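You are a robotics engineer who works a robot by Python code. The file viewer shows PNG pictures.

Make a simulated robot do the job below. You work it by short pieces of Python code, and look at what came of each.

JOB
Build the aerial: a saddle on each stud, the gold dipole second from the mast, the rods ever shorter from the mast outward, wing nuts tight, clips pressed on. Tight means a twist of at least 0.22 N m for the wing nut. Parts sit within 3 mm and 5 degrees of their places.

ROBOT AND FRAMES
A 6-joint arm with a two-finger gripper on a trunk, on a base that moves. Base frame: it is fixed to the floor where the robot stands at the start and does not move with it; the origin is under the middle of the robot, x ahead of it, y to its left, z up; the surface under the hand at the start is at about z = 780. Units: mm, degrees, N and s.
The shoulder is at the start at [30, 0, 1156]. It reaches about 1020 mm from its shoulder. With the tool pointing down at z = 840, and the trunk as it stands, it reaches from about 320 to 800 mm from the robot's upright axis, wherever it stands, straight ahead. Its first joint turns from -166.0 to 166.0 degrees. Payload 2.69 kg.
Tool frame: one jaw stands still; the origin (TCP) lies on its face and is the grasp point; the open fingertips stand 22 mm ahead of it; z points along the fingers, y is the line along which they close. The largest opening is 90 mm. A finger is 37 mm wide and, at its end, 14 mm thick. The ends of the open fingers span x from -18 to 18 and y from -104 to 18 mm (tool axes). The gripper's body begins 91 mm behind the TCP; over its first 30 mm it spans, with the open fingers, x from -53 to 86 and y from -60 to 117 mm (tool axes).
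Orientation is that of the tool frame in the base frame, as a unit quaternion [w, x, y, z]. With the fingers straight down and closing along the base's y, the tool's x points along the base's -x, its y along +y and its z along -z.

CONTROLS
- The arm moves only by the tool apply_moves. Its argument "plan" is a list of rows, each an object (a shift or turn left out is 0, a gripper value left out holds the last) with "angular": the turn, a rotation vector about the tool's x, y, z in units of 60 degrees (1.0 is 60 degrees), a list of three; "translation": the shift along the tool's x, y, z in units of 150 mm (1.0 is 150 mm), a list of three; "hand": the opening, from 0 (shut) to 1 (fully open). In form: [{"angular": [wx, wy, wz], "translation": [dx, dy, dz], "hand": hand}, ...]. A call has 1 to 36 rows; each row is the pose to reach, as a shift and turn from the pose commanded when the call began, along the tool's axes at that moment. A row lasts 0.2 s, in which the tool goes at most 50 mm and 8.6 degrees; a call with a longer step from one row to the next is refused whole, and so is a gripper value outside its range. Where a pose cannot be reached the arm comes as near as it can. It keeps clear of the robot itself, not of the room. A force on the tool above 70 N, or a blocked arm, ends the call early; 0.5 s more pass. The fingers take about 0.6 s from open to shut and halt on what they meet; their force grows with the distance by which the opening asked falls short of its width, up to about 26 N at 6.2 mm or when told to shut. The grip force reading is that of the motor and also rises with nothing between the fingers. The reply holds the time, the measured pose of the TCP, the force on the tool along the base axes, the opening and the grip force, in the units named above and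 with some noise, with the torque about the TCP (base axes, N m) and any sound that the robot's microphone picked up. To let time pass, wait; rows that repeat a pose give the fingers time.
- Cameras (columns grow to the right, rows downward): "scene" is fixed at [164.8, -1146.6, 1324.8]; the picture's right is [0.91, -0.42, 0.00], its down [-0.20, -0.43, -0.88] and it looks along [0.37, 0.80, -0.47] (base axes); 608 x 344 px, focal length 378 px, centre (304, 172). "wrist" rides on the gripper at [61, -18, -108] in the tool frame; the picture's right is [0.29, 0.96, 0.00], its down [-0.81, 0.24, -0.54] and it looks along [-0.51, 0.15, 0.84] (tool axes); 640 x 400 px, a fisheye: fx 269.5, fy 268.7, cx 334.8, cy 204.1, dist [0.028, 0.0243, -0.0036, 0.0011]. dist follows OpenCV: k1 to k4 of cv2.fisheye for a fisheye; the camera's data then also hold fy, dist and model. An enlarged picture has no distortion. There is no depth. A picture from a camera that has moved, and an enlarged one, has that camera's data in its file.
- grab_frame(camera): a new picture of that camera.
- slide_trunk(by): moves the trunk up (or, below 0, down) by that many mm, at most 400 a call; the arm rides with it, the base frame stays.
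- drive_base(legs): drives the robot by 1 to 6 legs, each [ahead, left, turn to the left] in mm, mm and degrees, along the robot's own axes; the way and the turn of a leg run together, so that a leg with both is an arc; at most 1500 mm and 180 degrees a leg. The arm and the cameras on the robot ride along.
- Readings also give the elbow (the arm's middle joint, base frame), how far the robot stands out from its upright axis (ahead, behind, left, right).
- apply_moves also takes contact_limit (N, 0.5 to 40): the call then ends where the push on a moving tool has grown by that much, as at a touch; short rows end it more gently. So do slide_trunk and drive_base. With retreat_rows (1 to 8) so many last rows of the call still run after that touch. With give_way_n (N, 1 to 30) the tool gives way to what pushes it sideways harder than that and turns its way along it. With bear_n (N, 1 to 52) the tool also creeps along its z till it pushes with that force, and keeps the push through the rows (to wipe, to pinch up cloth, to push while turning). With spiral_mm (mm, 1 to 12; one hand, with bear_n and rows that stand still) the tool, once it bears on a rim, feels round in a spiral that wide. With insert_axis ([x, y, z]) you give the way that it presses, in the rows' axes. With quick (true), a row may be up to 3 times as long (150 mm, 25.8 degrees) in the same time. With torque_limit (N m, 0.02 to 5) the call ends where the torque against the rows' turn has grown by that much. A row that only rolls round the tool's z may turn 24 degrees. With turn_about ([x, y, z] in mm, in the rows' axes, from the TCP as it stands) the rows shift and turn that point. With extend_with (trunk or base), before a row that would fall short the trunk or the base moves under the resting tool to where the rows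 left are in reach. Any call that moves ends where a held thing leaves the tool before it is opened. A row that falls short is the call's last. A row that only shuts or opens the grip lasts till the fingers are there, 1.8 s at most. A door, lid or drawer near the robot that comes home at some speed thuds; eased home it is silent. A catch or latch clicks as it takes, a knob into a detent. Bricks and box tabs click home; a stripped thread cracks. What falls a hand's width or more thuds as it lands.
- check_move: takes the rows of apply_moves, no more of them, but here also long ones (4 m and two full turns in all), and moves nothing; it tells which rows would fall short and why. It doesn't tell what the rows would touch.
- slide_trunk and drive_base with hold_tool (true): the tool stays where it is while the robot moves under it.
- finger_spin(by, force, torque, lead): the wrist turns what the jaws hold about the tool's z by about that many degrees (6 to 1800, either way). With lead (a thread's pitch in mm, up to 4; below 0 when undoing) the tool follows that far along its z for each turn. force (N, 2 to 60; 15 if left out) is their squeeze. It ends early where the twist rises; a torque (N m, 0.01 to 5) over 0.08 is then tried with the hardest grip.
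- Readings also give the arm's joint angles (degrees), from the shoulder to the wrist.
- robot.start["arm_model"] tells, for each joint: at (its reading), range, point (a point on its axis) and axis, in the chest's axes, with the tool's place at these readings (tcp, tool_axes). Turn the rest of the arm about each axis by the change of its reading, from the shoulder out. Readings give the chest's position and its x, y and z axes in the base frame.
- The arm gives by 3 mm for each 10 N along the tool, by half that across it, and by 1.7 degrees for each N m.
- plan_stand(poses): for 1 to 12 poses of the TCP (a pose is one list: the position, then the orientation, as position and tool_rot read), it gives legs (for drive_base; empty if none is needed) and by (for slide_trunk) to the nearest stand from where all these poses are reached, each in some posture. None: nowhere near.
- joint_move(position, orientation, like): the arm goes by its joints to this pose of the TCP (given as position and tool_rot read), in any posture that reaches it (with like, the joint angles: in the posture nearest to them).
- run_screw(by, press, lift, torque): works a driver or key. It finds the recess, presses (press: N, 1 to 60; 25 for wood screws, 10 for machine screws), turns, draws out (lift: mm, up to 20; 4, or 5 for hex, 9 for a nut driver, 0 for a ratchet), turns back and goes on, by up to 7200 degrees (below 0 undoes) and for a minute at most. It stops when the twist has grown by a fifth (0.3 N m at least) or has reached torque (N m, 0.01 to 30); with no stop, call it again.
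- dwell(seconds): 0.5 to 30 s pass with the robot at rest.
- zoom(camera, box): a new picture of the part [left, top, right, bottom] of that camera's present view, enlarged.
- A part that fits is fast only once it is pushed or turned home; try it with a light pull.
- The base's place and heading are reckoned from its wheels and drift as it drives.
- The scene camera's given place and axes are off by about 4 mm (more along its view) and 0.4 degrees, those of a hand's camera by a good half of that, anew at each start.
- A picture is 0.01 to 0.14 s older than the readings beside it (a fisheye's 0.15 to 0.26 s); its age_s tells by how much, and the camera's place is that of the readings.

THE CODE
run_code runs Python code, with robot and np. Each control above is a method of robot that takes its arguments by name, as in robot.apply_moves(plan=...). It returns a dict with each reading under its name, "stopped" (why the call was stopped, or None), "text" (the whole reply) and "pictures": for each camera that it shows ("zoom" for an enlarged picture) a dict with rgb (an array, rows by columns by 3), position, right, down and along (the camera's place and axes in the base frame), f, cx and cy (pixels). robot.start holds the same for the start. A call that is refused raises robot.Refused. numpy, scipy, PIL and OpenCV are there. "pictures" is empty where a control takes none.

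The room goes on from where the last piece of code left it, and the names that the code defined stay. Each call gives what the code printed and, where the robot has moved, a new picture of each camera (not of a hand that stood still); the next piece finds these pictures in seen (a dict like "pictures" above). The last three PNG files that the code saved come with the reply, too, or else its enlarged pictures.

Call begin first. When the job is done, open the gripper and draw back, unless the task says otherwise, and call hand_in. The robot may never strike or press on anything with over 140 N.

Request:
begin()

```text
The code runs in /workdir/runs/start0.
clock: 0.0
position: [464.6, -259.1, 1171.0]
tool_rot: [-0.001, 0.0, 1.0, 0.001]
force: [-0.5, 0.5, 0.1]
moment: [-0.01, 0.0, -0.02]
width: 89.9
grasp_force: 0.0
joint angles: [30.9, 15.6, 0.0, 99.9, 0.0, 64.4, -30.9]
elbow: [158.0, -74.6, 1537.9]
trunk travel left (down, up): [-225.0, 315.0]
robot x, y, heading: [0.3, 1.7, -0.0]
stands out: [530.0, 270.0, 270.0, 366.0]
chest position: [2.7, -1.5, 1156.4]
chest axes: [[1.0, 0.0, -0.0023], [0.0, 1.0, 0.0012], [0.0023, -0.0012, 1.0]]
at 0 s; pictures: scene, wrist
```

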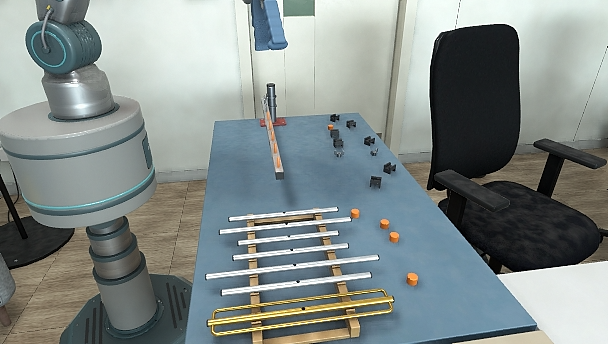

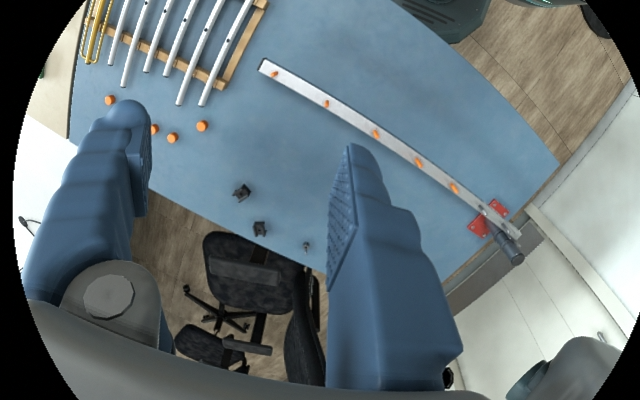

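```python
print(robot.start.keys())
print(robot.start['arm_model'])
print(robot.start['text'])
from PIL import Image
for k,v in robot.start['pictures'].items():
    print(k,{a:b for a,b in v.items() if a!='rgb'})
r=robot.zoom(camera='scene',box=[240,70,420,200])
r=robot.zoom(camera='scene',box=[190,195,440,344])
r=robot.zoom(camera='scene',box=[310,105,410,195])
```

```text
dict_keys(['stopped', 'text', 'clock', 'position', 'tool_rot', 'force', 'moment', 'width', 'grasp_force', 'joint angles', 'elbow', 'trunk travel left (down, up)', 'robot x, y, heading', 'stands out', 'chest position', 'chest axes', 'pictures', 'arm_model'])
{'at': [30.88, 15.6, 0.0, 99.88, 0.03, 64.45, -30.89], 'range': [[-164.0, 164.0], [-84.0, 118.0], [0.0, 0.0], [2.0, 147.0], [-164.0, 164.0], [-115.0, 115.0], [-172.0, 172.0]], 'point': [[27.7, 1.2, -172.4], [27.3, 1.4, 0.7], [55.1, -15.3, 118.0], [152.7, -73.7, 381.1], [260.2, -138.0, 365.6], [457.7, -256.1, 256.7], [458.0, -256.2, 186.7]], 'axis': [[0.0023, -0.0012, -1.0], [0.5132, 0.8583, 0.0002], [0.0, 0.0, 0.0], [0.5132, 0.8583, 0.0002], [0.7758, -0.4638, -0.4278], [0.5134, 0.8581, 0.0006], [0.0037, -0.0015, -1.0]], 'slides': [False, False, False, False, False, False, False], 'tcp': [458.6, -256.4, 18.7], 'tool_axes': [[-1.0, 0.0, -0.0037], [0.0, 1.0, -0.0015], [0.0037, -0.0015, -1.0]]}
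clock: 0.0
position: [464.6, -259.1, 1171.0]
tool_rot: [-0.001, 0.0, 1.0, 0.001]
force: [-0.5, 0.5, 0.1]
moment: [-0.01, 0.0, -0.02]
width: 89.9
grasp_force: 0.0
joint angles: [30.9, 15.6, 0.0, 99.9, 0.0, 64.4, -30.9]
elbow: [158.0, -74.6, 1537.9]
trunk travel left (down, up): [-225.0, 315.0]
robot x, y, heading: [0.3, 1.7, -0.0]
stands out: [530.0, 270.0, 270.0, 366.0]
chest position: [2.7, -1.5, 1156.4]
chest axes: [[1.0, 0.0, -0.0023], [0.0, 1.0, 0.0012], [0.0023, -0.0012, 1.0]]
scene {'position': array([  164.8, -1146.6,  1324.8]), 'right': array([ 0.9089, -0.4171,  0.    ]), 'down': array([-0.1981, -0.4316, -0.8801]), 'along': array([ 0.3671,  0.7999, -0.4749]), 'f': 377.5, 'cx': 304.0, 'cy': 172.0, 'age_s': 0.025}
wrist {'position': array([ 403.6, -278.1, 1279.4]), 'right': array([-2.887e-01,  9.574e-01,  4.000e-04]), 'down': array([0.8081, 0.2434, 0.5363]), 'along': array([ 0.5135,  0.1551, -0.844 ]), 'f': 269.5, 'cx': 334.8, 'cy': 204.1, 'fy': 268.7, 'dist': array([ 0.028 ,  0.0243, -0.0036,  0.0011]), 'model': 'fisheye', 'age_s': 0.241}
at 0 s; pictures: 002_zoom.png, 003_zoom.png, 004_zoom.png
```

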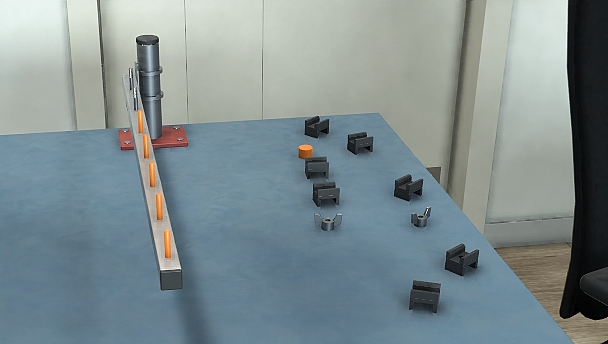

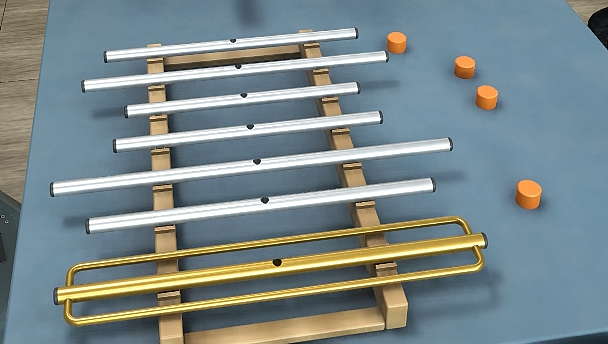

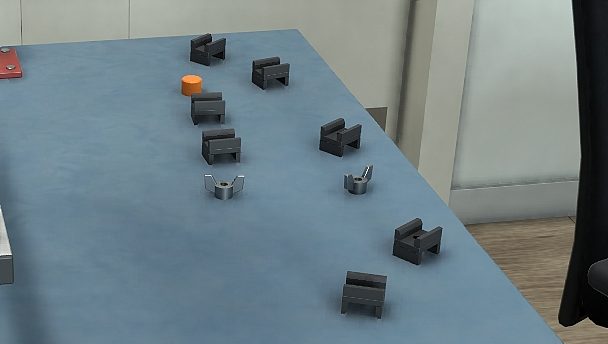

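```python
r=robot.zoom(camera='scene',box=[240,75,320,135])
r=robot.zoom(camera='scene',box=[245,125,325,185])
r=robot.zoom(camera='scene',box=[330,135,410,195])
```

```text
at 0 s; pictures: 005_zoom.png, 006_zoom.png, 007_zoom.png
```

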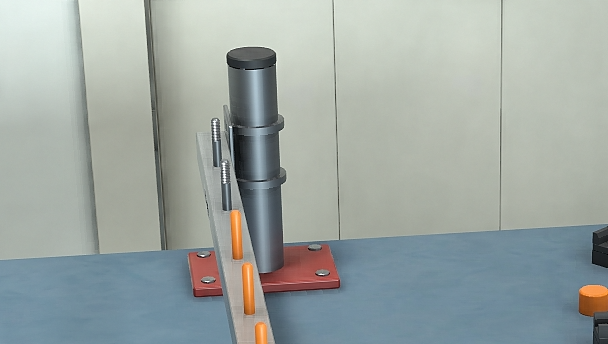

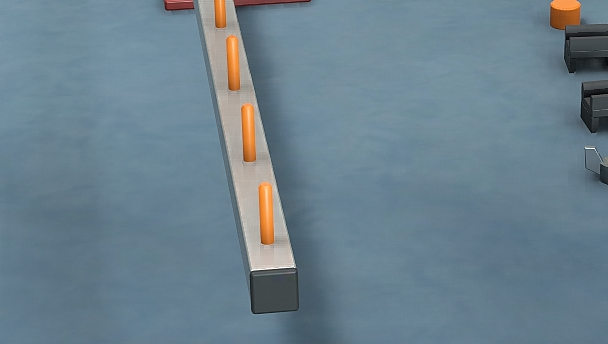

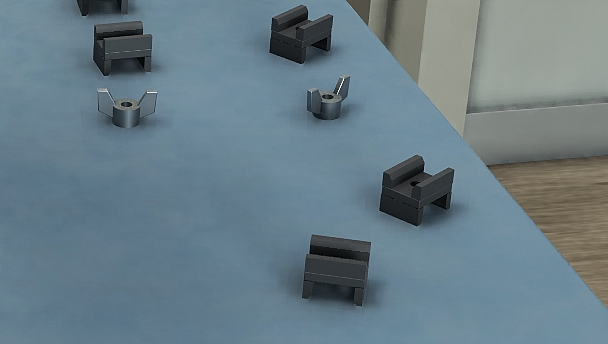

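```python
import cv2, time
from scipy.spatial.transform import Rotation as Rot
from PIL import Image, ImageDraw
np.set_printoptions(precision=2,suppress=True,linewidth=150)
def q2R(q): return Rot.from_quat([q[1],q[2],q[3],q[0]]).as_matrix()
def R2q(R):
    q=Rot.from_matrix(R).as_quat(); return [float(q[3]),float(q[0]),float(q[1]),float(q[2])]
def ray(c,u,v):
    if c.get('model')=='fisheye':
        K=np.array([[c['f'],0,c['cx']],[0,c['fy'],c['cy']],[0,0,1.]])
        x=(u-c['cx'])/c['f'];y=(v-c['cy'])/c['fy'];td=np.hypot(x,y);k=c['dist'];t=td
        for _ in range(30):
            g=t*(1+k[0]*t**2+k[1]*t**4+k[2]*t**6+k[3]*t**8)-td
            t-=g/(1+3*k[0]*t**2+5*k[1]*t**4+7*k[2]*t**6+9*k[3]*t**8)
        s=np.sin(t)/max(td,1e-9); d=np.array([x*s,y*s,np.cos(t)])
    else:
        d=np.array([(u-c['cx'])/c['f'],(v-c['cy'])/c.get('fy',c['f']),1.])
    w=d[0]*np.array(c['right'])+d[1]*np.array(c['down'])+d[2]*np.array(c['along'])
    return w/np.linalg.norm(w)
def proj(c,P):
    P=np.atleast_2d(np.array(P,float))-np.array(c['position'])
    x=P@c['right'];y=P@c['down'];z=P@c['along']
    if c.get('model')=='fisheye':
        r=np.hypot(x,y);t=np.arctan2(r,z);k=c['dist']
        td=t*(1+k[0]*t**2+k[1]*t**4+k[2]*t**6+k[3]*t**8)
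        return np.stack([c['cx']+c['f']*td*x/r,c['cy']+c['fy']*td*y/r],1)
    return np.stack([c['cx']+c['f']*x/z,c['cy']+c.get('fy',c['f'])*y/z],1)
def onz(c,u,v,z):
    d=ray(c,u,v);p=np.array(c['position']);return p+d*(z-p[2])/d[2]
def tri(obs):
    A=np.zeros((3,3));b=np.zeros(3)
    for c,u,v in obs:
        d=ray(c,u,v);M=np.eye(3)-np.outer(d,d);A+=M;b+=M@np.array(c['position'])
    P=np.linalg.solve(A,b)
    res=[np.linalg.norm(np.cross(ray(c,u,v),P-np.array(c['position']))) for c,u,v in obs]
    return P,np.array(res)
S0=robot.start['pictures']['scene'];W0=robot.start['pictures']['wrist']
for n,(u,v) in dict(sadA=(375.5,184),sadB=(389,170),sadC=(369,142),sadD=(338,144),sadE=(335,135),sadF=(351,126),sadG=(334,120),nut1=(339,155),nut2=(373,153),c1=(355,216),c2=(384,226),c3=(394,239),c4=(412,281),c5=(330,129),mast=(273,122),tab1=(214,121),tab2=(360,113),tab3=(537,327)).items():
    print(n,onz(S0,u,v,785))
# boom end, stud
for n,a,b in [('stud7',(280.5,167),(273,75)),('stud6',(277.8,153.2),(325,104)),('c1',(355,213),(202,125)),('c4',(412,277),(109,100)),('sadA',(375.5,181),(242,192))]:
    print(n,tri([(S0,*a),(W0,*b)]))
for n,(u,v) in dict(r1=(284.5,213),r2=(286.5,224),r3=(289,236.5),r4=(292,250),r5=(295,265),r6=(298,282),gold=(304,309)).items():
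    print(n,onz(S0,u,v,815))
```

```text
sadA [ 736.88 -387.5   785.  ]
sadB [ 822.34 -333.55  785.  ]
sadC [ 883.73 -130.36  785.  ]
sadD [775.81 -99.81 785.  ]
sadE [805.32 -24.4  785.  ]
sadF [905.37  28.8  785.  ]
sadG [877.   114.43 785.  ]
nut1 [ 735.63 -178.45  785.  ]
nut2 [ 845.75 -212.19  785.  ]
c1 [ 601.14 -498.59  785.  ]
c2 [ 642.23 -562.8   785.  ]
c3 [ 634.06 -613.    785.  ]
c4 [ 586.8  -734.95  785.  ]
c5 [816.43  35.35 785.  ]
mast [644.9  196.11 785.  ]
tab1 [433.44 305.48 785.  ]
tab2 [1017.49  142.27  785.  ]
tab3 [ 711.37 -910.84  785.  ]
stud7 (array([ 461.85, -353.52,  882.94]), array([1.52, 1.52]))
stud6 (array([ 485.81, -269.64,  880.1 ]), array([2.58, 2.58]))
c1 (array([ 601.29, -494.2 ,  790.02]), array([2.09, 2.09]))
c4 (array([ 586.16, -732.4 ,  792.67]), array([1.28, 1.28]))
sadA (array([ 730.49, -389.91,  795.14]), array([3.71, 3.71]))
r1 [ 431.67 -454.43  815.  ]
r2 [ 419.37 -496.85  815.  ]
r3 [ 407.06 -541.04  815.  ]
r4 [ 395.56 -584.61  815.  ]
r5 [ 383.42 -628.11  815.  ]
r6 [ 370.38 -672.06  815.  ]
gold [ 354.27 -733.74  815.  ]
at 0 s; pictures: none, as the robot has not moved
```

```python
last={}
def upd(r):
    global last
    last=r; return r
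def state():
    r=robot.apply_moves(plan=[{}]); return upd(r)
def Rdown(psi,tilt=None):
    R=Rot.from_euler('z',psi,degrees=True).as_matrix()@np.diag([-1.,1,-1])
    return R
def cur():
    return np.array(last['position'],float),q2R(last['tool_rot'])
def rows_to(P,R,hand=None,step=40,astep=7.5,p0=None,R0=None,hold=0):
    if p0 is None: p0,R0=cur()
    d=R0.T@(np.array(P,float)-p0); w=np.degrees(Rot.from_matrix(R0.T@R).as_rotvec())
    n=int(max(1,np.ceil(np.linalg.norm(d)/step),np.ceil(np.linalg.norm(w)/astep)))
    rows=[]
    for i in list(range(1,n+1))+[n]*hold:
        row={'translation':list(map(float,d*i/n/150)),'angular':list(map(float,w*i/n/60))}
        if hand is not None: row['hand']=float(hand)
        rows.append(row)
    return rows
def show(r=None):
    r=r or last
    R=q2R(r['tool_rot']); 
    psi=np.degrees(np.arctan2(-R[0,1],R[1,1]))
    print('t',r['clock'],'pos',r['position'],'psi %.2f'%psi,'zax',np.round(R[:,2]*1000),'F',r['force'],'M',r['moment'],'w',r['width'],'gf',r['grasp_force'],'stop',r['stopped'])
def goto(P,R=None,hand=None,step=40,astep=7.5,hold=0,quiet=False,**kw):
    if R is None: R=cur()[1]
    rows=rows_to(P,R,hand,step,astep,hold=hold)
    while len(rows)>36:
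        r=upd(robot.apply_moves(plan=rows[:30],**kw))
        if r['stopped']: show(); return r
        rows=rows_to(P,R,hand,step,astep,hold=hold)
    r=upd(robot.apply_moves(plan=rows,**kw))
    if not quiet or r['stopped']: show()
    return r
def save(c,name,scale=1):
    im=Image.fromarray(np.asarray(c['rgb']).astype(np.uint8))
    if scale!=1: im=im.resize((int(im.width*scale),int(im.height*scale)),Image.LANCZOS)
    im.save(name)
upd(robot.start)
r=goto([560,-400,1000],Rdown(-16))
print(r['text'])
```

```text
t 2.5 pos [560.4, -397.0, 1001.0] psi -15.74 zax [   -2.     0. -1000.] F [-0.1, 0.0, -0.7] M [0.0, 0.01, -0.02] w 89.9 gf 0.0 stop None
clock: 2.5
position: [560.4, -397.0, 1001.0]
tool_rot: [-0.001, 0.137, 0.991, 0.0]
force: [-0.1, 0.0, -0.7]
moment: [0.0, 0.01, -0.02]
width: 89.9
grasp_force: 0.0
joint angles: [36.9, 46.4, 0.0, 75.7, 0.0, 57.7, -21.1]
elbow: [285.6, -191.9, 1412.4]
joints allow a turn about the tool's z of: [190.0, -150.0]
trunk travel left (down, up): [-225.0, 315.0]
robot x, y, heading: [0.3, 1.7, -0.0]
stands out: [656.0, 270.0, 270.0, 505.0]
chest position: [2.2, -3.1, 1156.1]
chest axes: [[1.0, 0.0, -0.0031], [0.0, 1.0, 0.002], [0.0031, -0.002, 1.0]]
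at 3 s; pictures: scene, wrist
```

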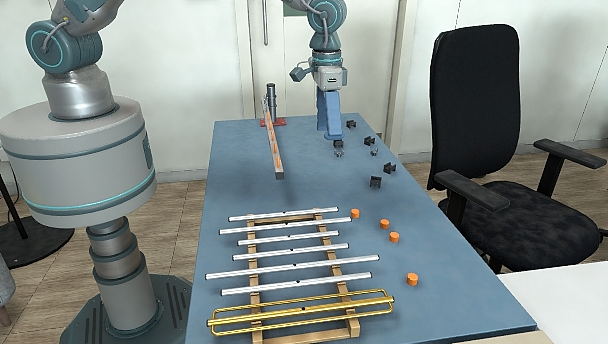

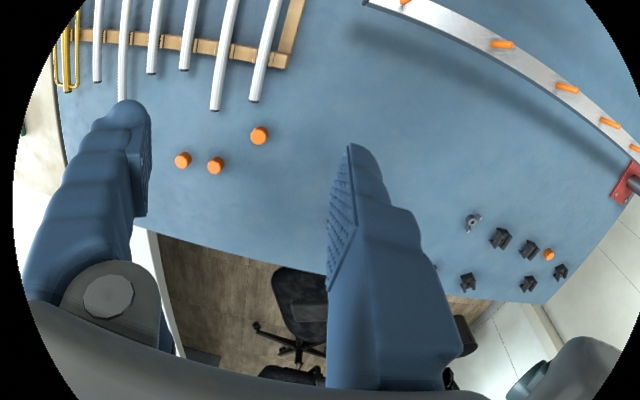

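```python
r=goto([560,-480,950],Rdown(-110))
ims=[]
for h in [1.0,0.4,0.15,0.0]:
    r=upd(robot.apply_moves(plan=[{'hand':h}]*3)); show()
    c=r['pictures']['scene']; p=proj(c,r['position'])[0]
    z=robot.zoom(camera='scene',box=[p[0]-70,p[1]-70,p[0]+50,p[1]+30])['pictures']['zoom']
    im=Image.fromarray(z['rgb']); d=ImageDraw.Draw(im); q=proj(z,r['position'])[0]; d.ellipse([q[0]-2,q[1]-2,q[0]+2,q[1]+2],fill='red')
    ims.append(np.hstack([np.array(im.resize((int(im.width*400/im.height),400))),r['pictures']['wrist']['rgb']]))
Image.fromarray(np.vstack(ims[:2])).save('a.png');Image.fromarray(np.vstack(ims[2:])).save('b.png')
print(z['rgb'].shape,{k:v for k,v in z.items() if k!='rgb'})
```

```text
t 5.6 pos [557.3, -481.6, 949.6] psi -110.46 zax [    7.    -3. -1000.] F [-0.4, 0.7, -0.4] M [-0.02, -0.02, -0.01] w 89.9 gf 0.0 stop None
t 6.2 pos [558.3, -481.2, 952.2] psi -110.20 zax [    5.    -4. -1000.] F [1.2, 0.0, 0.4] M [-0.02, 0.0, 0.0] w 89.9 gf 0.0 stop None
Traceback (most recent call last):
  File "code5", line 6, in <module>
    c=r['pictures']['scene']; p=proj(c,r['position'])[0]
      ~~~~~~~~~~~~~^^^^^^^^^
KeyError: 'scene'
at 6 s; pictures: scene, wrist
```

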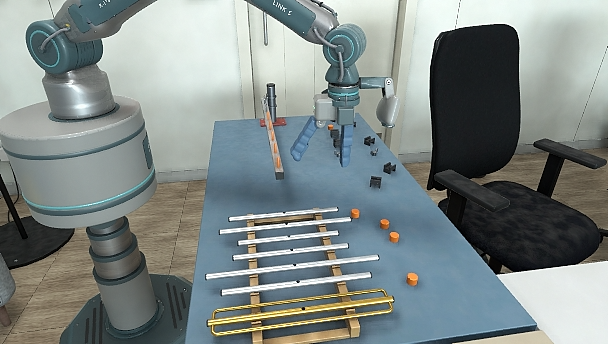

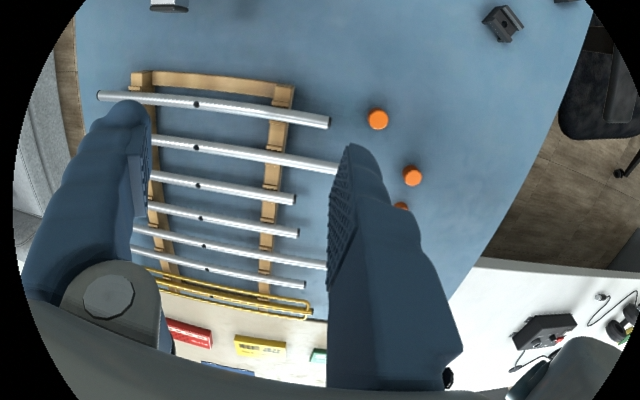

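```python
def grab(cam='wrist'):
    return robot.grab_frame(camera=cam)['pictures'][cam]
def zoom(cam,box):
    return robot.zoom(camera=cam,box=[float(b) for b in box])['pictures']['zoom']
ims=[]
for h in [1.0,0.4,0.15,0.0]:
    r=upd(robot.apply_moves(plan=[{'hand':h}]*3)); show()
    p=proj(S0,r['position'])[0]
    z=zoom('scene',[p[0]-70,p[1]-70,p[0]+50,p[1]+30])
    im=Image.fromarray(z['rgb']); d=ImageDraw.Draw(im); q=proj(z,r['position'])[0]; d.ellipse([q[0]-2,q[1]-2,q[0]+2,q[1]+2],fill='red')
    ims.append(np.hstack([np.array(im.resize((int(im.width*400/im.height),400))),grab()['rgb']]))
Image.fromarray(np.vstack(ims[:2])).save('a.png');Image.fromarray(np.vstack(ims[2:])).save('b.png')
print(z['rgb'].shape,{k:v for k,v in z.items() if k!='rgb'})
for i in range(4): upd(robot.dwell(seconds=0.5)); show()
g=robot.grab_frame(camera='wrist'); print(g.keys(), g['text'])
```

```text
t 6.9 pos [558.3, -481.2, 952.2] psi -110.20 zax [    5.    -4. -1000.] F [-0.3, -0.2, -0.8] M [0.0, -0.01, -0.03] w 89.9 gf 0.0 stop None
t 8.3 pos [558.2, -481.1, 952.3] psi -110.20 zax [    3.    -0. -1000.] F [-0.6, 0.9, -0.3] M [0.02, 0.01, 0.02] w 35.7 gf 0.1 stop None
t 9.5 pos [558.6, -480.4, 952.3] psi -110.20 zax [    1.    -2. -1000.] F [0.1, 0.2, 0.1] M [0.0, 0.02, 0.0] w 13.7 gf 0.0 stop None
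t 10.5 pos [558.7, -480.5, 951.8] psi -110.20 zax [   -2.    -1. -1000.] F [-0.3, -0.6, 0.9] M [0.0, 0.0, -0.04] w 0.0 gf 20.4 stop None
(344, 608, 3) {'position': array([  164.8, -1146.6,  1324.8]), 'right': array([ 0.91, -0.42,  0.  ]), 'down': array([-0.2 , -0.43, -0.88]), 'along': array([ 0.37,  0.8 , -0.47]), 'f': 1298.5, 'cx': 216.6, 'cy': 297.6, 'age_s': 0.019}
t 11.0 pos [558.7, -480.5, 951.8] psi -110.20 zax [   -2.    -1. -1000.] F [0.2, 0.5, -0.2] M [0.01, 0.0, 0.0] w 0.0 gf 20.0 stop None
t 11.5 pos [558.7, -480.6, 951.8] psi -110.20 zax [   -2.    -1. -1000.] F [-0.9, -0.2, -0.2] M [0.0, -0.01, 0.01] w 0.0 gf 20.3 stop None
t 12.0 pos [558.7, -480.6, 951.8] psi -110.20 zax [   -2.    -1. -1000.] F [-0.1, -0.6, 1.2] M [-0.01, -0.02, -0.02] w 0.0 gf 19.8 stop None
t 12.6 pos [558.7, -480.6, 951.8] psi -110.20 zax [   -2.    -1. -1000.] F [0.2, -0.2, 0.4] M [-0.01, 0.02, 0.04] w 0.0 gf 20.3 stop None
dict_keys(['stopped', 'text', 'taken', 'pictures']) taken
at 13 s; pictures: scene, wrist, a.png, b.png
```

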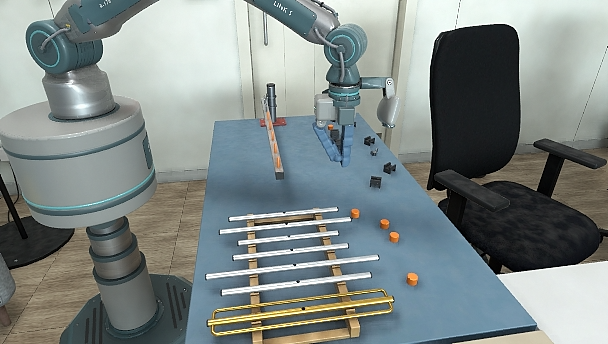

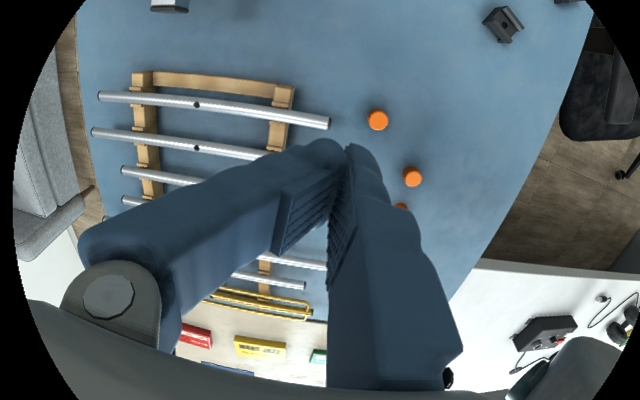

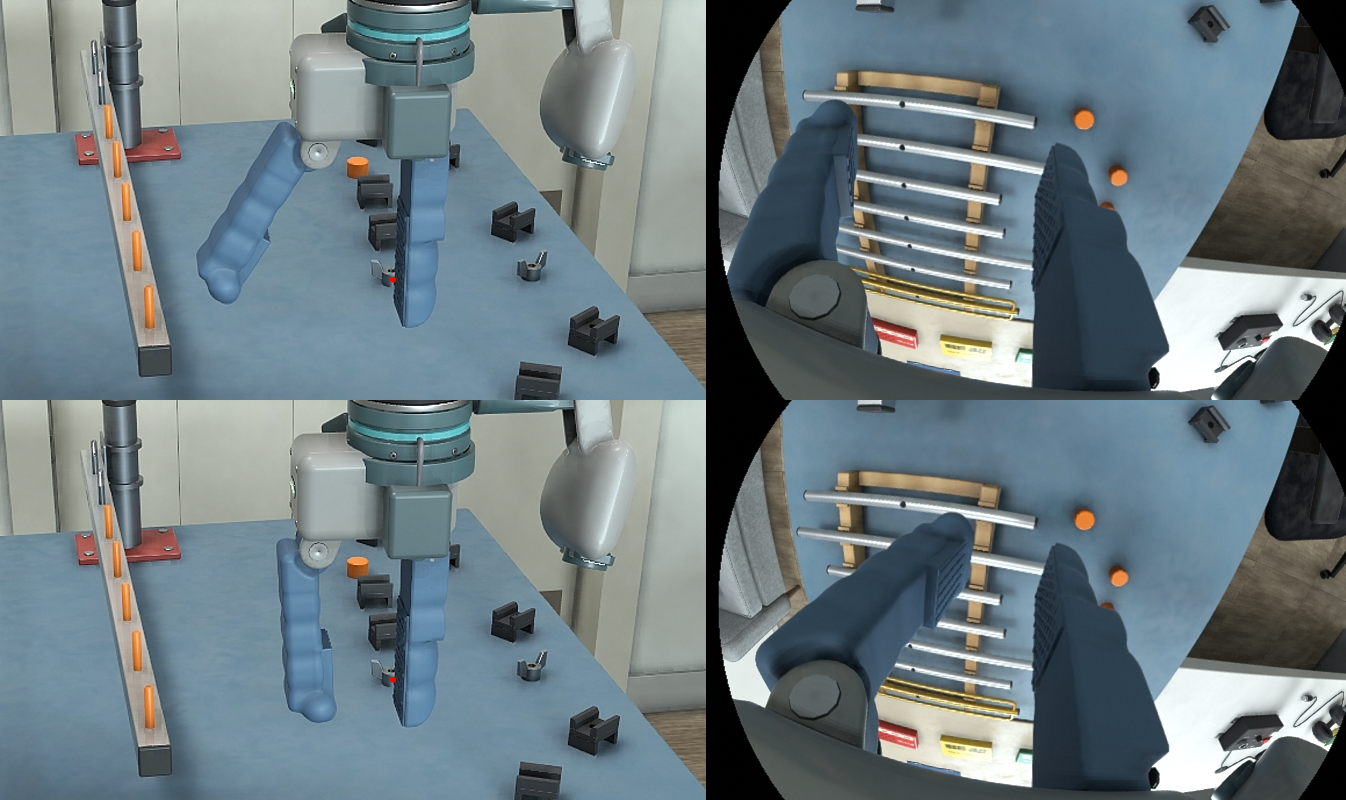

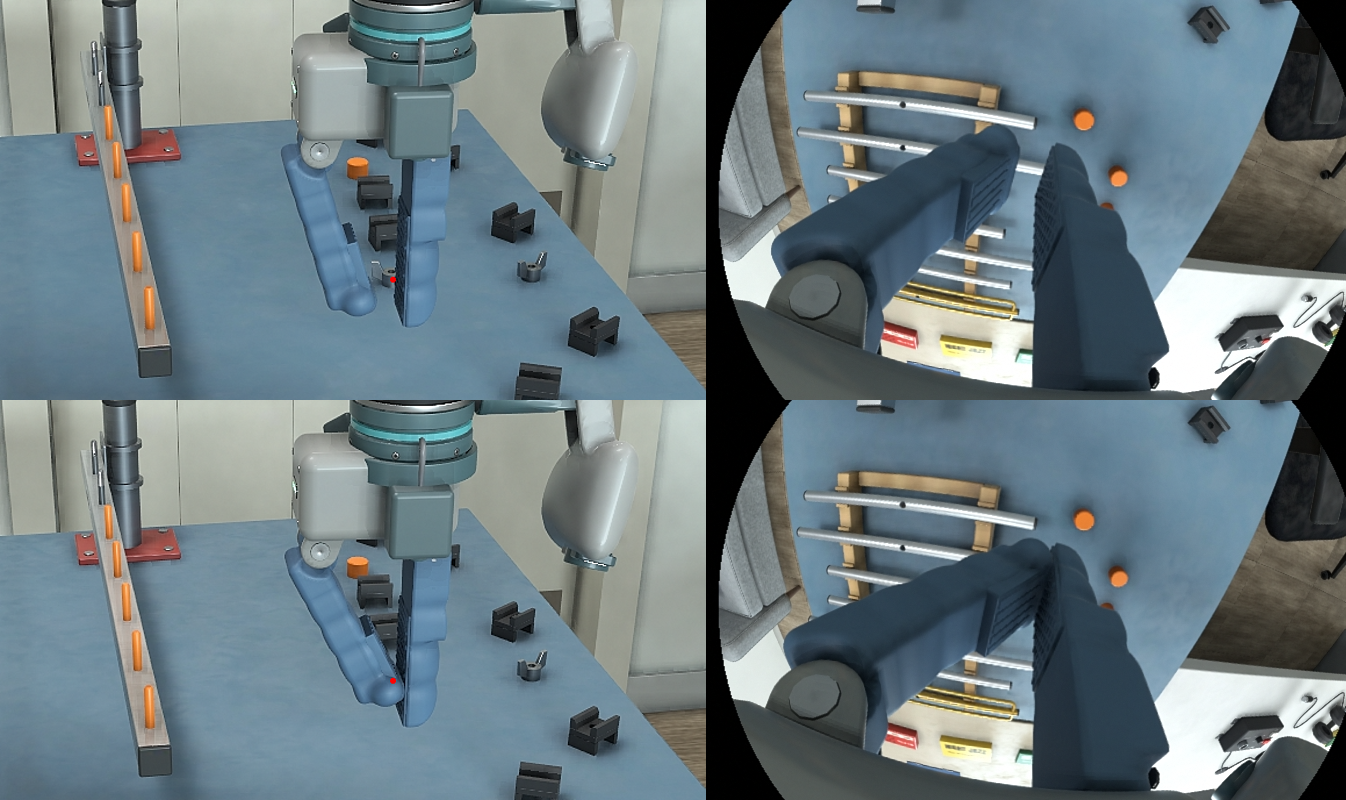

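```python
P=np.array([430,-600,1060.]); d=P-S0['position']; d/=np.linalg.norm(d)
y=np.cross([0,0,-1.],d); y/=np.linalg.norm(y); z=np.cross(d,y); R=np.stack([d,y,z],1); print(R)
print(robot.check_move(plan=rows_to(P,R))['text'])
goto(P,R,hand=0.4,hold=2)
def toolgrid(z,P,R,ys=range(-60,31,10),zs=range(-40,31,10),x=0):
    im=Image.fromarray(z['rgb']); d=ImageDraw.Draw(im)
    for yy in ys:
        for zz in zs:
            q=proj(z,P+R@np.array([x,yy,zz]))[0]; s=2 if (yy==0 and zz==0) else 1
            d.ellipse([q[0]-s,q[1]-s,q[0]+s,q[1]+s],fill='red' if (yy==0 or zz==0) else 'yellow')
    return np.array(im)
ims=[]
for w in [36,26,18,12,6,0]:
    r=upd(robot.apply_moves(plan=[{'hand':w/90}]*3)); show()
    P,R=cur(); p=proj(S0,P)[0]
    z=zoom('scene',[p[0]-55,p[1]-35,p[0]+45,p[1]+22])
    ims.append(toolgrid(z,P,R))
Image.fromarray(np.vstack([np.hstack(ims[0:2]),np.hstack(ims[2:4]),np.hstack(ims[4:6])])).save('a.png')
```

```text
[[ 0.4   0.9  -0.17]
 [ 0.82 -0.44 -0.36]
 [-0.4   0.   -0.92]]
every row is in reach
t 14.5 pos [428.6, -600.3, 1059.2] psi -115.84 zax [-170. -356. -919.] F [0.4, -0.5, -0.2] M [0.02, 0.02, -0.01] w 36.1 gf 0.1 stop None
t 15.1 pos [428.6, -600.2, 1059.1] psi -115.84 zax [-170. -356. -919.] F [0.3, 0.5, -0.2] M [0.01, -0.01, 0.04] w 36.1 gf 0.1 stop None
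t 16.1 pos [428.7, -600.4, 1058.7] psi -115.82 zax [-168. -355. -920.] F [-1.7, -0.8, -0.8] M [0.01, -0.02, 0.0] w 26.0 gf 0.1 stop None
t 17.1 pos [428.1, -600.6, 1058.9] psi -115.68 zax [-172. -362. -916.] F [-0.4, -0.9, 0.5] M [-0.01, 0.03, 0.01] w 18.1 gf 0.1 stop None
t 18.1 pos [428.7, -600.4, 1059.3] psi -115.86 zax [-168. -363. -916.] F [-0.7, 0.1, -0.3] M [0.01, -0.02, 0.0] w 11.8 gf 0.0 stop None
t 19.3 pos [428.7, -600.7, 1058.9] psi -115.74 zax [-170. -363. -916.] F [0.2, 0.2, 0.6] M [0.0, -0.03, -0.01] w 6.0 gf 0.0 stop None
t 20.3 pos [428.5, -600.1, 1059.2] psi -115.81 zax [-169. -360. -917.] F [0.2, -0.1, 0.8] M [0.03, -0.02, -0.05] w 0.0 gf 20.0 stop None
at 20 s; pictures: scene, wrist, a.png
```

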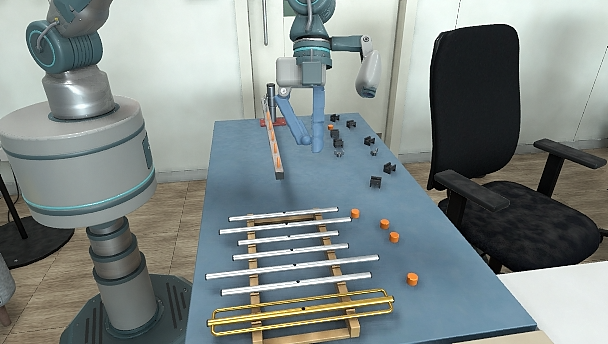

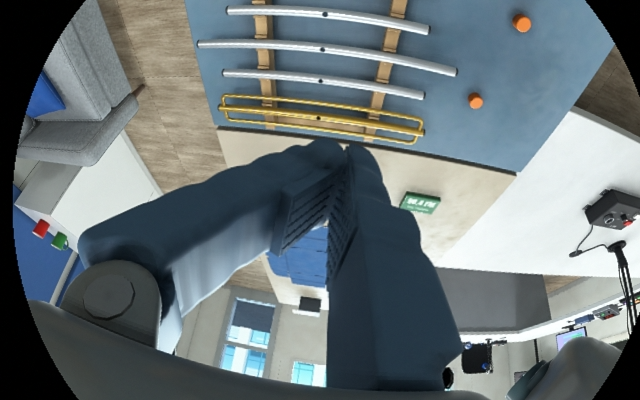

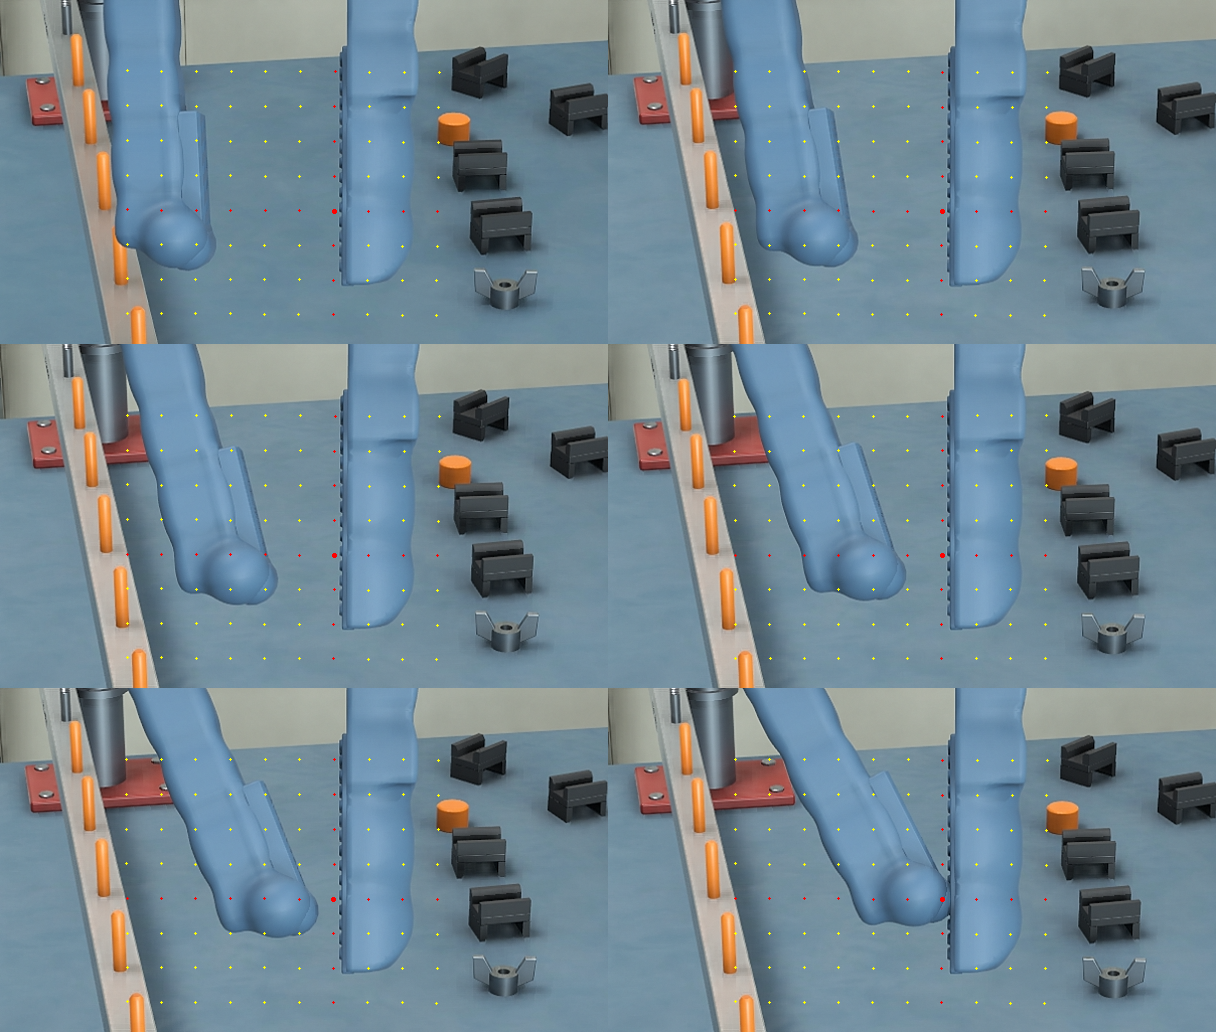

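```python
goto([430,-200,1100],Rdown(130),hand=1.0,hold=1)
a=grab(); save(a,'a.png',1.5)
z=zoom('scene',[0,80,300,344]); save(z,'b.png',1.5)
def pose(P,R): return [float(x) for x in P]+R2q(R)
ps=[pose(p,Rdown(-16)) for p in [(737,-387,805),(822,-333,805),(884,-130,805),(905,29,805),(877,114,805),(462,-353,920),(610,165,920)]]
print(robot.plan_stand(poses=ps)['text'])
print(robot.plan_stand(poses=ps[1:3])['text'])
```

```text
t 23.5 pos [428.1, -295.1, 1089.0] psi 156.33 zax [ -94.  -31. -995.] F [0.3, 0.4, -0.2] M [0.0, 0.02, 0.0] w 89.5 gf 0.1 stop None
legs: [[225.0, -75.0, 0.0]]
by: 100.0
legs: [[225.0, -150.0, 0.0], [0.0, 0.0, -15.0]]
by: 100.0
at 24 s; pictures: scene, wrist, a.png, b.png
```

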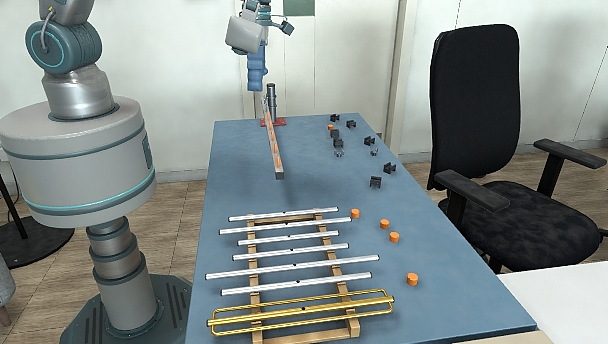

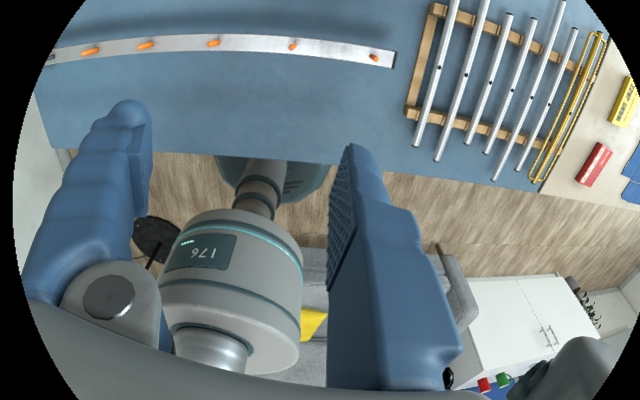

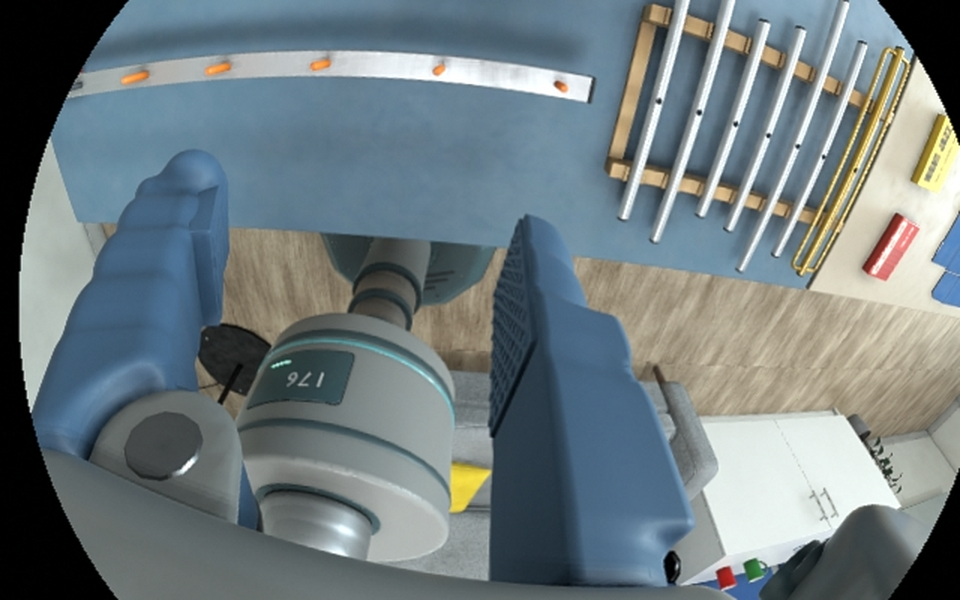

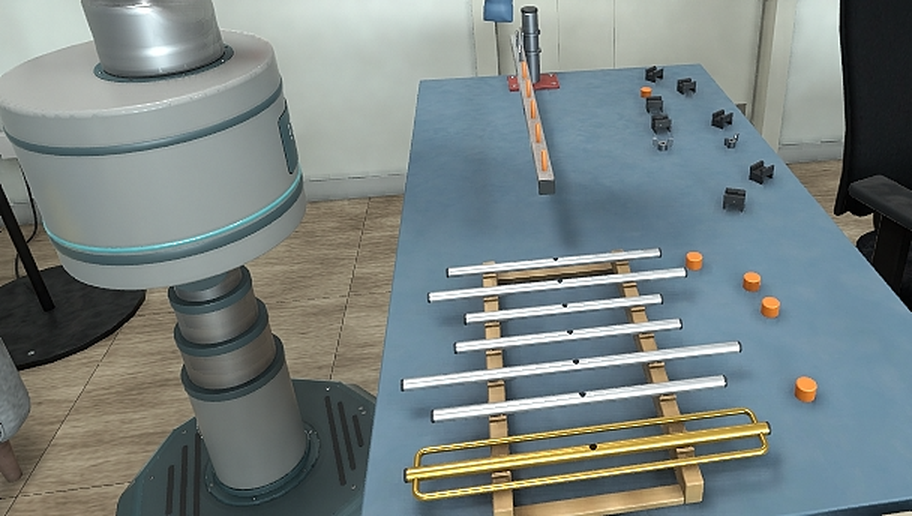

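```python
print(last['text'])
def show(r=None):
    r=r or last
    R=q2R(r['tool_rot']); 
    psi=np.degrees(np.arctan2(-R[0,1],R[1,1]))
    print('t',r['clock'],'pos',r['position'],'psi %.2f'%psi,'z',np.round(R[:2,2]*1000),'F',r['force'],'M',r['moment'],'w',r['width'],'gf',r['grasp_force'],'stop',r['stopped'])
    known=('clock','position','tool_rot','force:','moment','width','grasp_force','joint angles','elbow','joints allow','trunk travel','robot x','stands out','chest ')
    for l in r['text'].split('\n'):
        if l.strip() and not l.startswith(known): print('   |',l)
goto([400,-400,1100],Rdown(-100))
goto([150,-520,1000],Rdown(10),hold=1)
a=grab(); save(a,'a.png',2)
```

```text
clock: 23.5
position: [428.1, -295.1, 1089.0]
tool_rot: [0.025, 0.977, -0.206, -0.043]
force: [0.3, 0.4, -0.2]
moment: [0.0, 0.02, 0.0]
width: 89.5
grasp_force: 0.1
joint angles: [34.3, 21.1, 0.0, 105.8, -5.4, 56.6, 172.6]
elbow: [182.9, -102.2, 1519.8]
out of reach, approached as far as the arm can: row 13 (row 13: joint 6 at its end (1 is at the shoulder); short by 18.0 mm and 5.0 degrees)
joints allow a turn about the tool's z of: [0.0, -340.0]
trunk travel left (down, up): [-225.0, 315.0]
robot x, y, heading: [0.3, 1.7, -0.0]
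stands out: [526.0, 270.0, 270.0, 414.0]
chest position: [2.6, -1.3, 1155.2]
chest axes: [[1.0, 0.0, -0.0024], [0.0, 1.0, 0.0014], [0.0024, -0.0014, 1.0]]
t 26.8 pos [402.0, -399.5, 1100.6] psi -99.65 z [-4.  7.] F [-0.2, 0.3, -0.3] M [-0.04, 0.02, -0.01] w 89.5 gf 0.0 stop None
t 30.5 pos [148.7, -519.1, 1001.1] psi 9.76 z [ 0. -2.] F [-0.3, -0.1, 0.4] M [0.01, -0.01, 0.0] w 89.5 gf 0.0 stop None
at 30 s; pictures: scene, wrist, a.png
```

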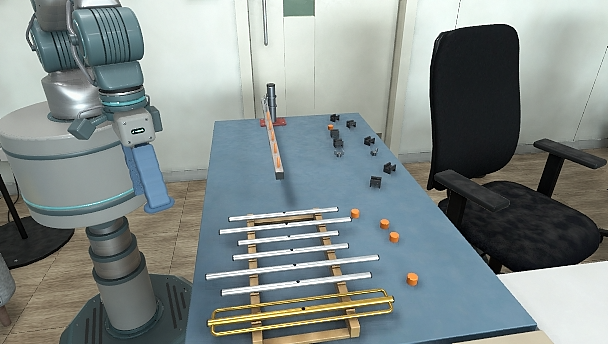

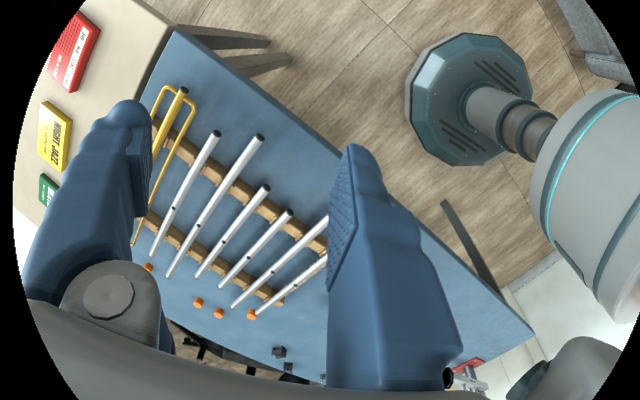

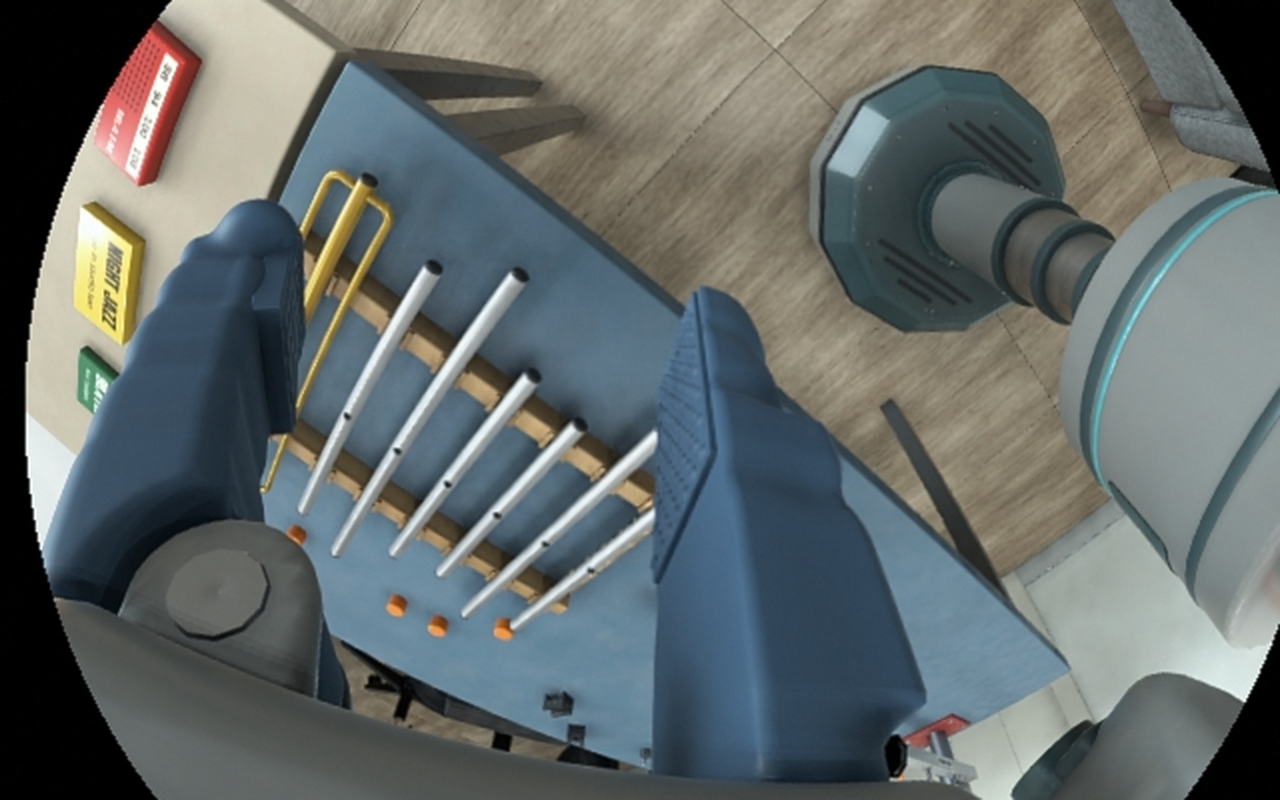

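```python
TH=np.radians(-15.8); ev=np.array([np.cos(TH),np.sin(TH),0]); eu=np.array([-np.sin(TH),np.cos(TH),0])
def vu(P): P=np.array(P); return np.array([P@ev,P@eu,P[2]])
def xy(v,u,z): return v*ev+u*eu+np.array([0,0,z])
for n,(u,v,z) in dict(leg1=(889/2,402/2,0),leg2=(580/2,115/2,0),cornerL=(1068/2,664/2,780),cornerR=(350/2,62/2,780),edge=(680/2,318/2,780)).items(): print(n,vu(onz(a,u,v,z)))
print('scene edge',vu(onz(S0,214,121,780)),vu(onz(S0,186,340,780)))
# drum silhouette: distance of rays from the upright axis
for c,u,v in [(S0,156,180),(S0,143,110),(S0,30,215),(a,1062/2,380/2),(a,1100/2,480/2),(a,1190/2,190/2)]:
    d=ray(c,u,v);p=c['position']; t=-(p[:2]@d[:2])/(d[:2]@d[:2]); Q=p+t*d; print(np.hypot(*Q[:2]),Q[2])
# drum bottom rim (front)
for u,v in [(80,231),(100,229)]:
    d=ray(S0,u,v);p=S0['position']
    for Rr in (190,205):
        A=d[:2]@d[:2];B=2*p[:2]@d[:2];C=p[:2]@p[:2]-Rr**2;t=(-B-np.sqrt(B*B-4*A*C))/2/A;print(Rr,p+t*d)
```

```text
leg1 [369.19 369.25   0.  ]
leg2 [ 376.   -616.46    0.  ]
cornerL [323.78 403.39 780.  ]
cornerR [ 338.93 -675.39  780.  ]
edge [ 336.03 -404.44  780.  ]
scene edge [332.62 425.58 780.  ] [ 341.28 -612.73  780.  ]
172.68387590454506 732.3951313206287
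177.9076170705846 964.2388485722144
170.7509313645824 725.5304539150803
117.44976893014352 625.3503511526217
165.14667651368575 772.8709211509951
151.75048916282293 669.3109591073053
190 [ -34.19 -186.9   725.  ]
205 [ -30.92 -202.66  734.85]
190 [  11.33 -189.66  719.03]
205 [  13.72 -204.54  728.45]
at 30 s; pictures: none, as the robot has not moved
```

```python
goto([420,-300,1120],Rdown(0))
r=upd(robot.drive_base(legs=[[0,0,-15.8],[0,80,0],[118,0,0]])); show(); print(r['robot x, y, heading'], vu([*r['robot x, y, heading'][:2],0]))
```

```text
t 32.9 pos [420.5, -301.2, 1119.0] psi 0.11 z [-6. -0.] F [0.4, 0.0, -0.1] M [0.01, -0.04, 0.0] w 89.5 gf 0.0 stop None
t 36.0 pos [463.7, -358.9, 1120.2] psi -15.63 z [-4.  3.] F [0.4, 0.2, -1.2] M [0.03, 0.02, 0.01] w 89.5 gf 0.1 stop None
[139.4, 45.0, -15.6] [121.88  81.26   0.  ]
at 36 s; pictures: scene, wrist
```

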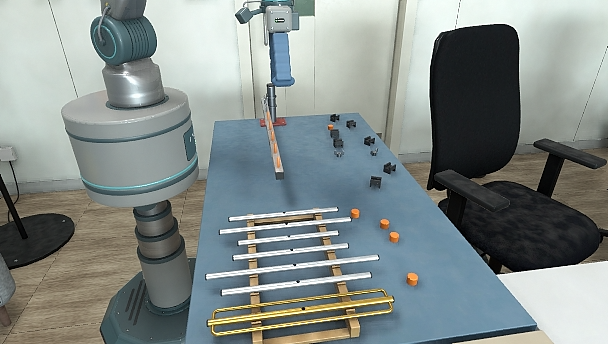

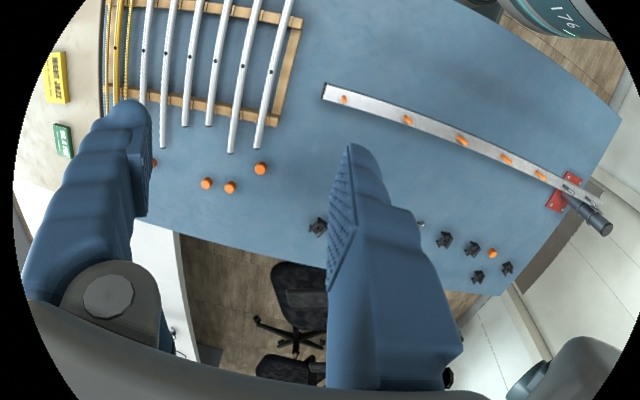

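```python
def camR(c): return np.stack([c['right'],c['down'],c['along']],1)
Rt=q2R(robot.start['tool_rot']); M_R=Rt.T@camR(W0); M_p=Rt.T@(W0['position']-np.array(robot.start['position'])); print(M_R,M_p)
def wcam(P=None,R=None):
    if P is None: P,R=cur()
    c={k:v for k,v in W0.items() if k!='rgb'}; A=R@M_R
    c.update(position=P+R@M_p,right=A[:,0],down=A[:,1],along=A[:,2]); return c
def look(Pw,half=40,aspect=1.6):
    p=proj(wcam(),Pw)[0]
    z=zoom('wrist',[p[0]-half*aspect,p[1]-half,p[0]+half*aspect,p[1]+half])
    z=dict(z); z['P'],z['R']=cur(); return z
def settle(t=0.5): return upd(robot.dwell(seconds=t))
goto([600,-470,900],Rdown(-16),hand=1.0); settle(); show()
g=grab(); print({k:v for k,v in g.items() if k!='rgb'}); print(wcam())
z=look([601,-497,787],40); print(z['rgb'].shape,{k:v for k,v in z.items() if k!='rgb'}); save(z,'a.png')
```

```text
[[ 0.29 -0.81 -0.52]
 [ 0.96  0.24  0.15]
 [ 0.   -0.54  0.84]] [  61.22  -18.78 -108.32]
t 38.2 pos [599.3, -466.9, 898.3] psi -15.87 z [ 1. -4.] F [0.5, 0.6, -0.3] M [-0.06, -0.03, 0.04] w 89.5 gf 0.0 stop None
t 38.7 pos [598.3, -469.0, 899.2] psi -15.98 z [ 1. -4.] F [0.7, -0.1, -1.1] M [-0.02, 0.0, 0.01] w 89.5 gf 0.2 stop None
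   | mean force: [-0.08, -0.08, -0.15]
{'position': array([ 535.4, -469.9, 1008. ]), 'right': array([-0.01,  1.  , -0.  ]), 'down': array([0.84, 0.01, 0.54]), 'along': array([ 0.54,  0.  , -0.84]), 'f': 269.5, 'cx': 334.8, 'cy': 204.1, 'fy': 268.7, 'dist': array([ 0.03,  0.02, -0.  ,  0.  ]), 'model': 'fisheye', 'age_s': 0.231}
{'position': array([ 534.12, -469.74, 1007.43]), 'right': array([-0.01,  1.  , -0.01]), 'down': array([0.84, 0.02, 0.54]), 'along': array([ 0.54,  0.  , -0.84]), 'f': 269.5, 'cx': 334.8, 'cy': 204.1, 'fy': 268.7, 'dist': array([ 0.03,  0.02, -0.  ,  0.  ]), 'model': 'fisheye', 'age_s': 0.241}
(640, 640, 3) {'position': array([ 535.4, -469.9, 1008. ]), 'right': array([-0.01,  1.  , -0.  ]), 'down': array([0.84, 0.01, 0.54]), 'along': array([ 0.54,  0.  , -0.84]), 'f': 1233.1, 'cx': 482.6, 'cy': 686.8, 'age_s': 0.231, 'P': array([ 598.3, -469. ,  899.2]), 'R': array([[-0.96,  0.28,  0.  ],
       [ 0.28,  0.96, -0.  ],
       [-0.  , -0.  , -1.  ]])}
at 39 s; pictures: scene, wrist, a.png
```

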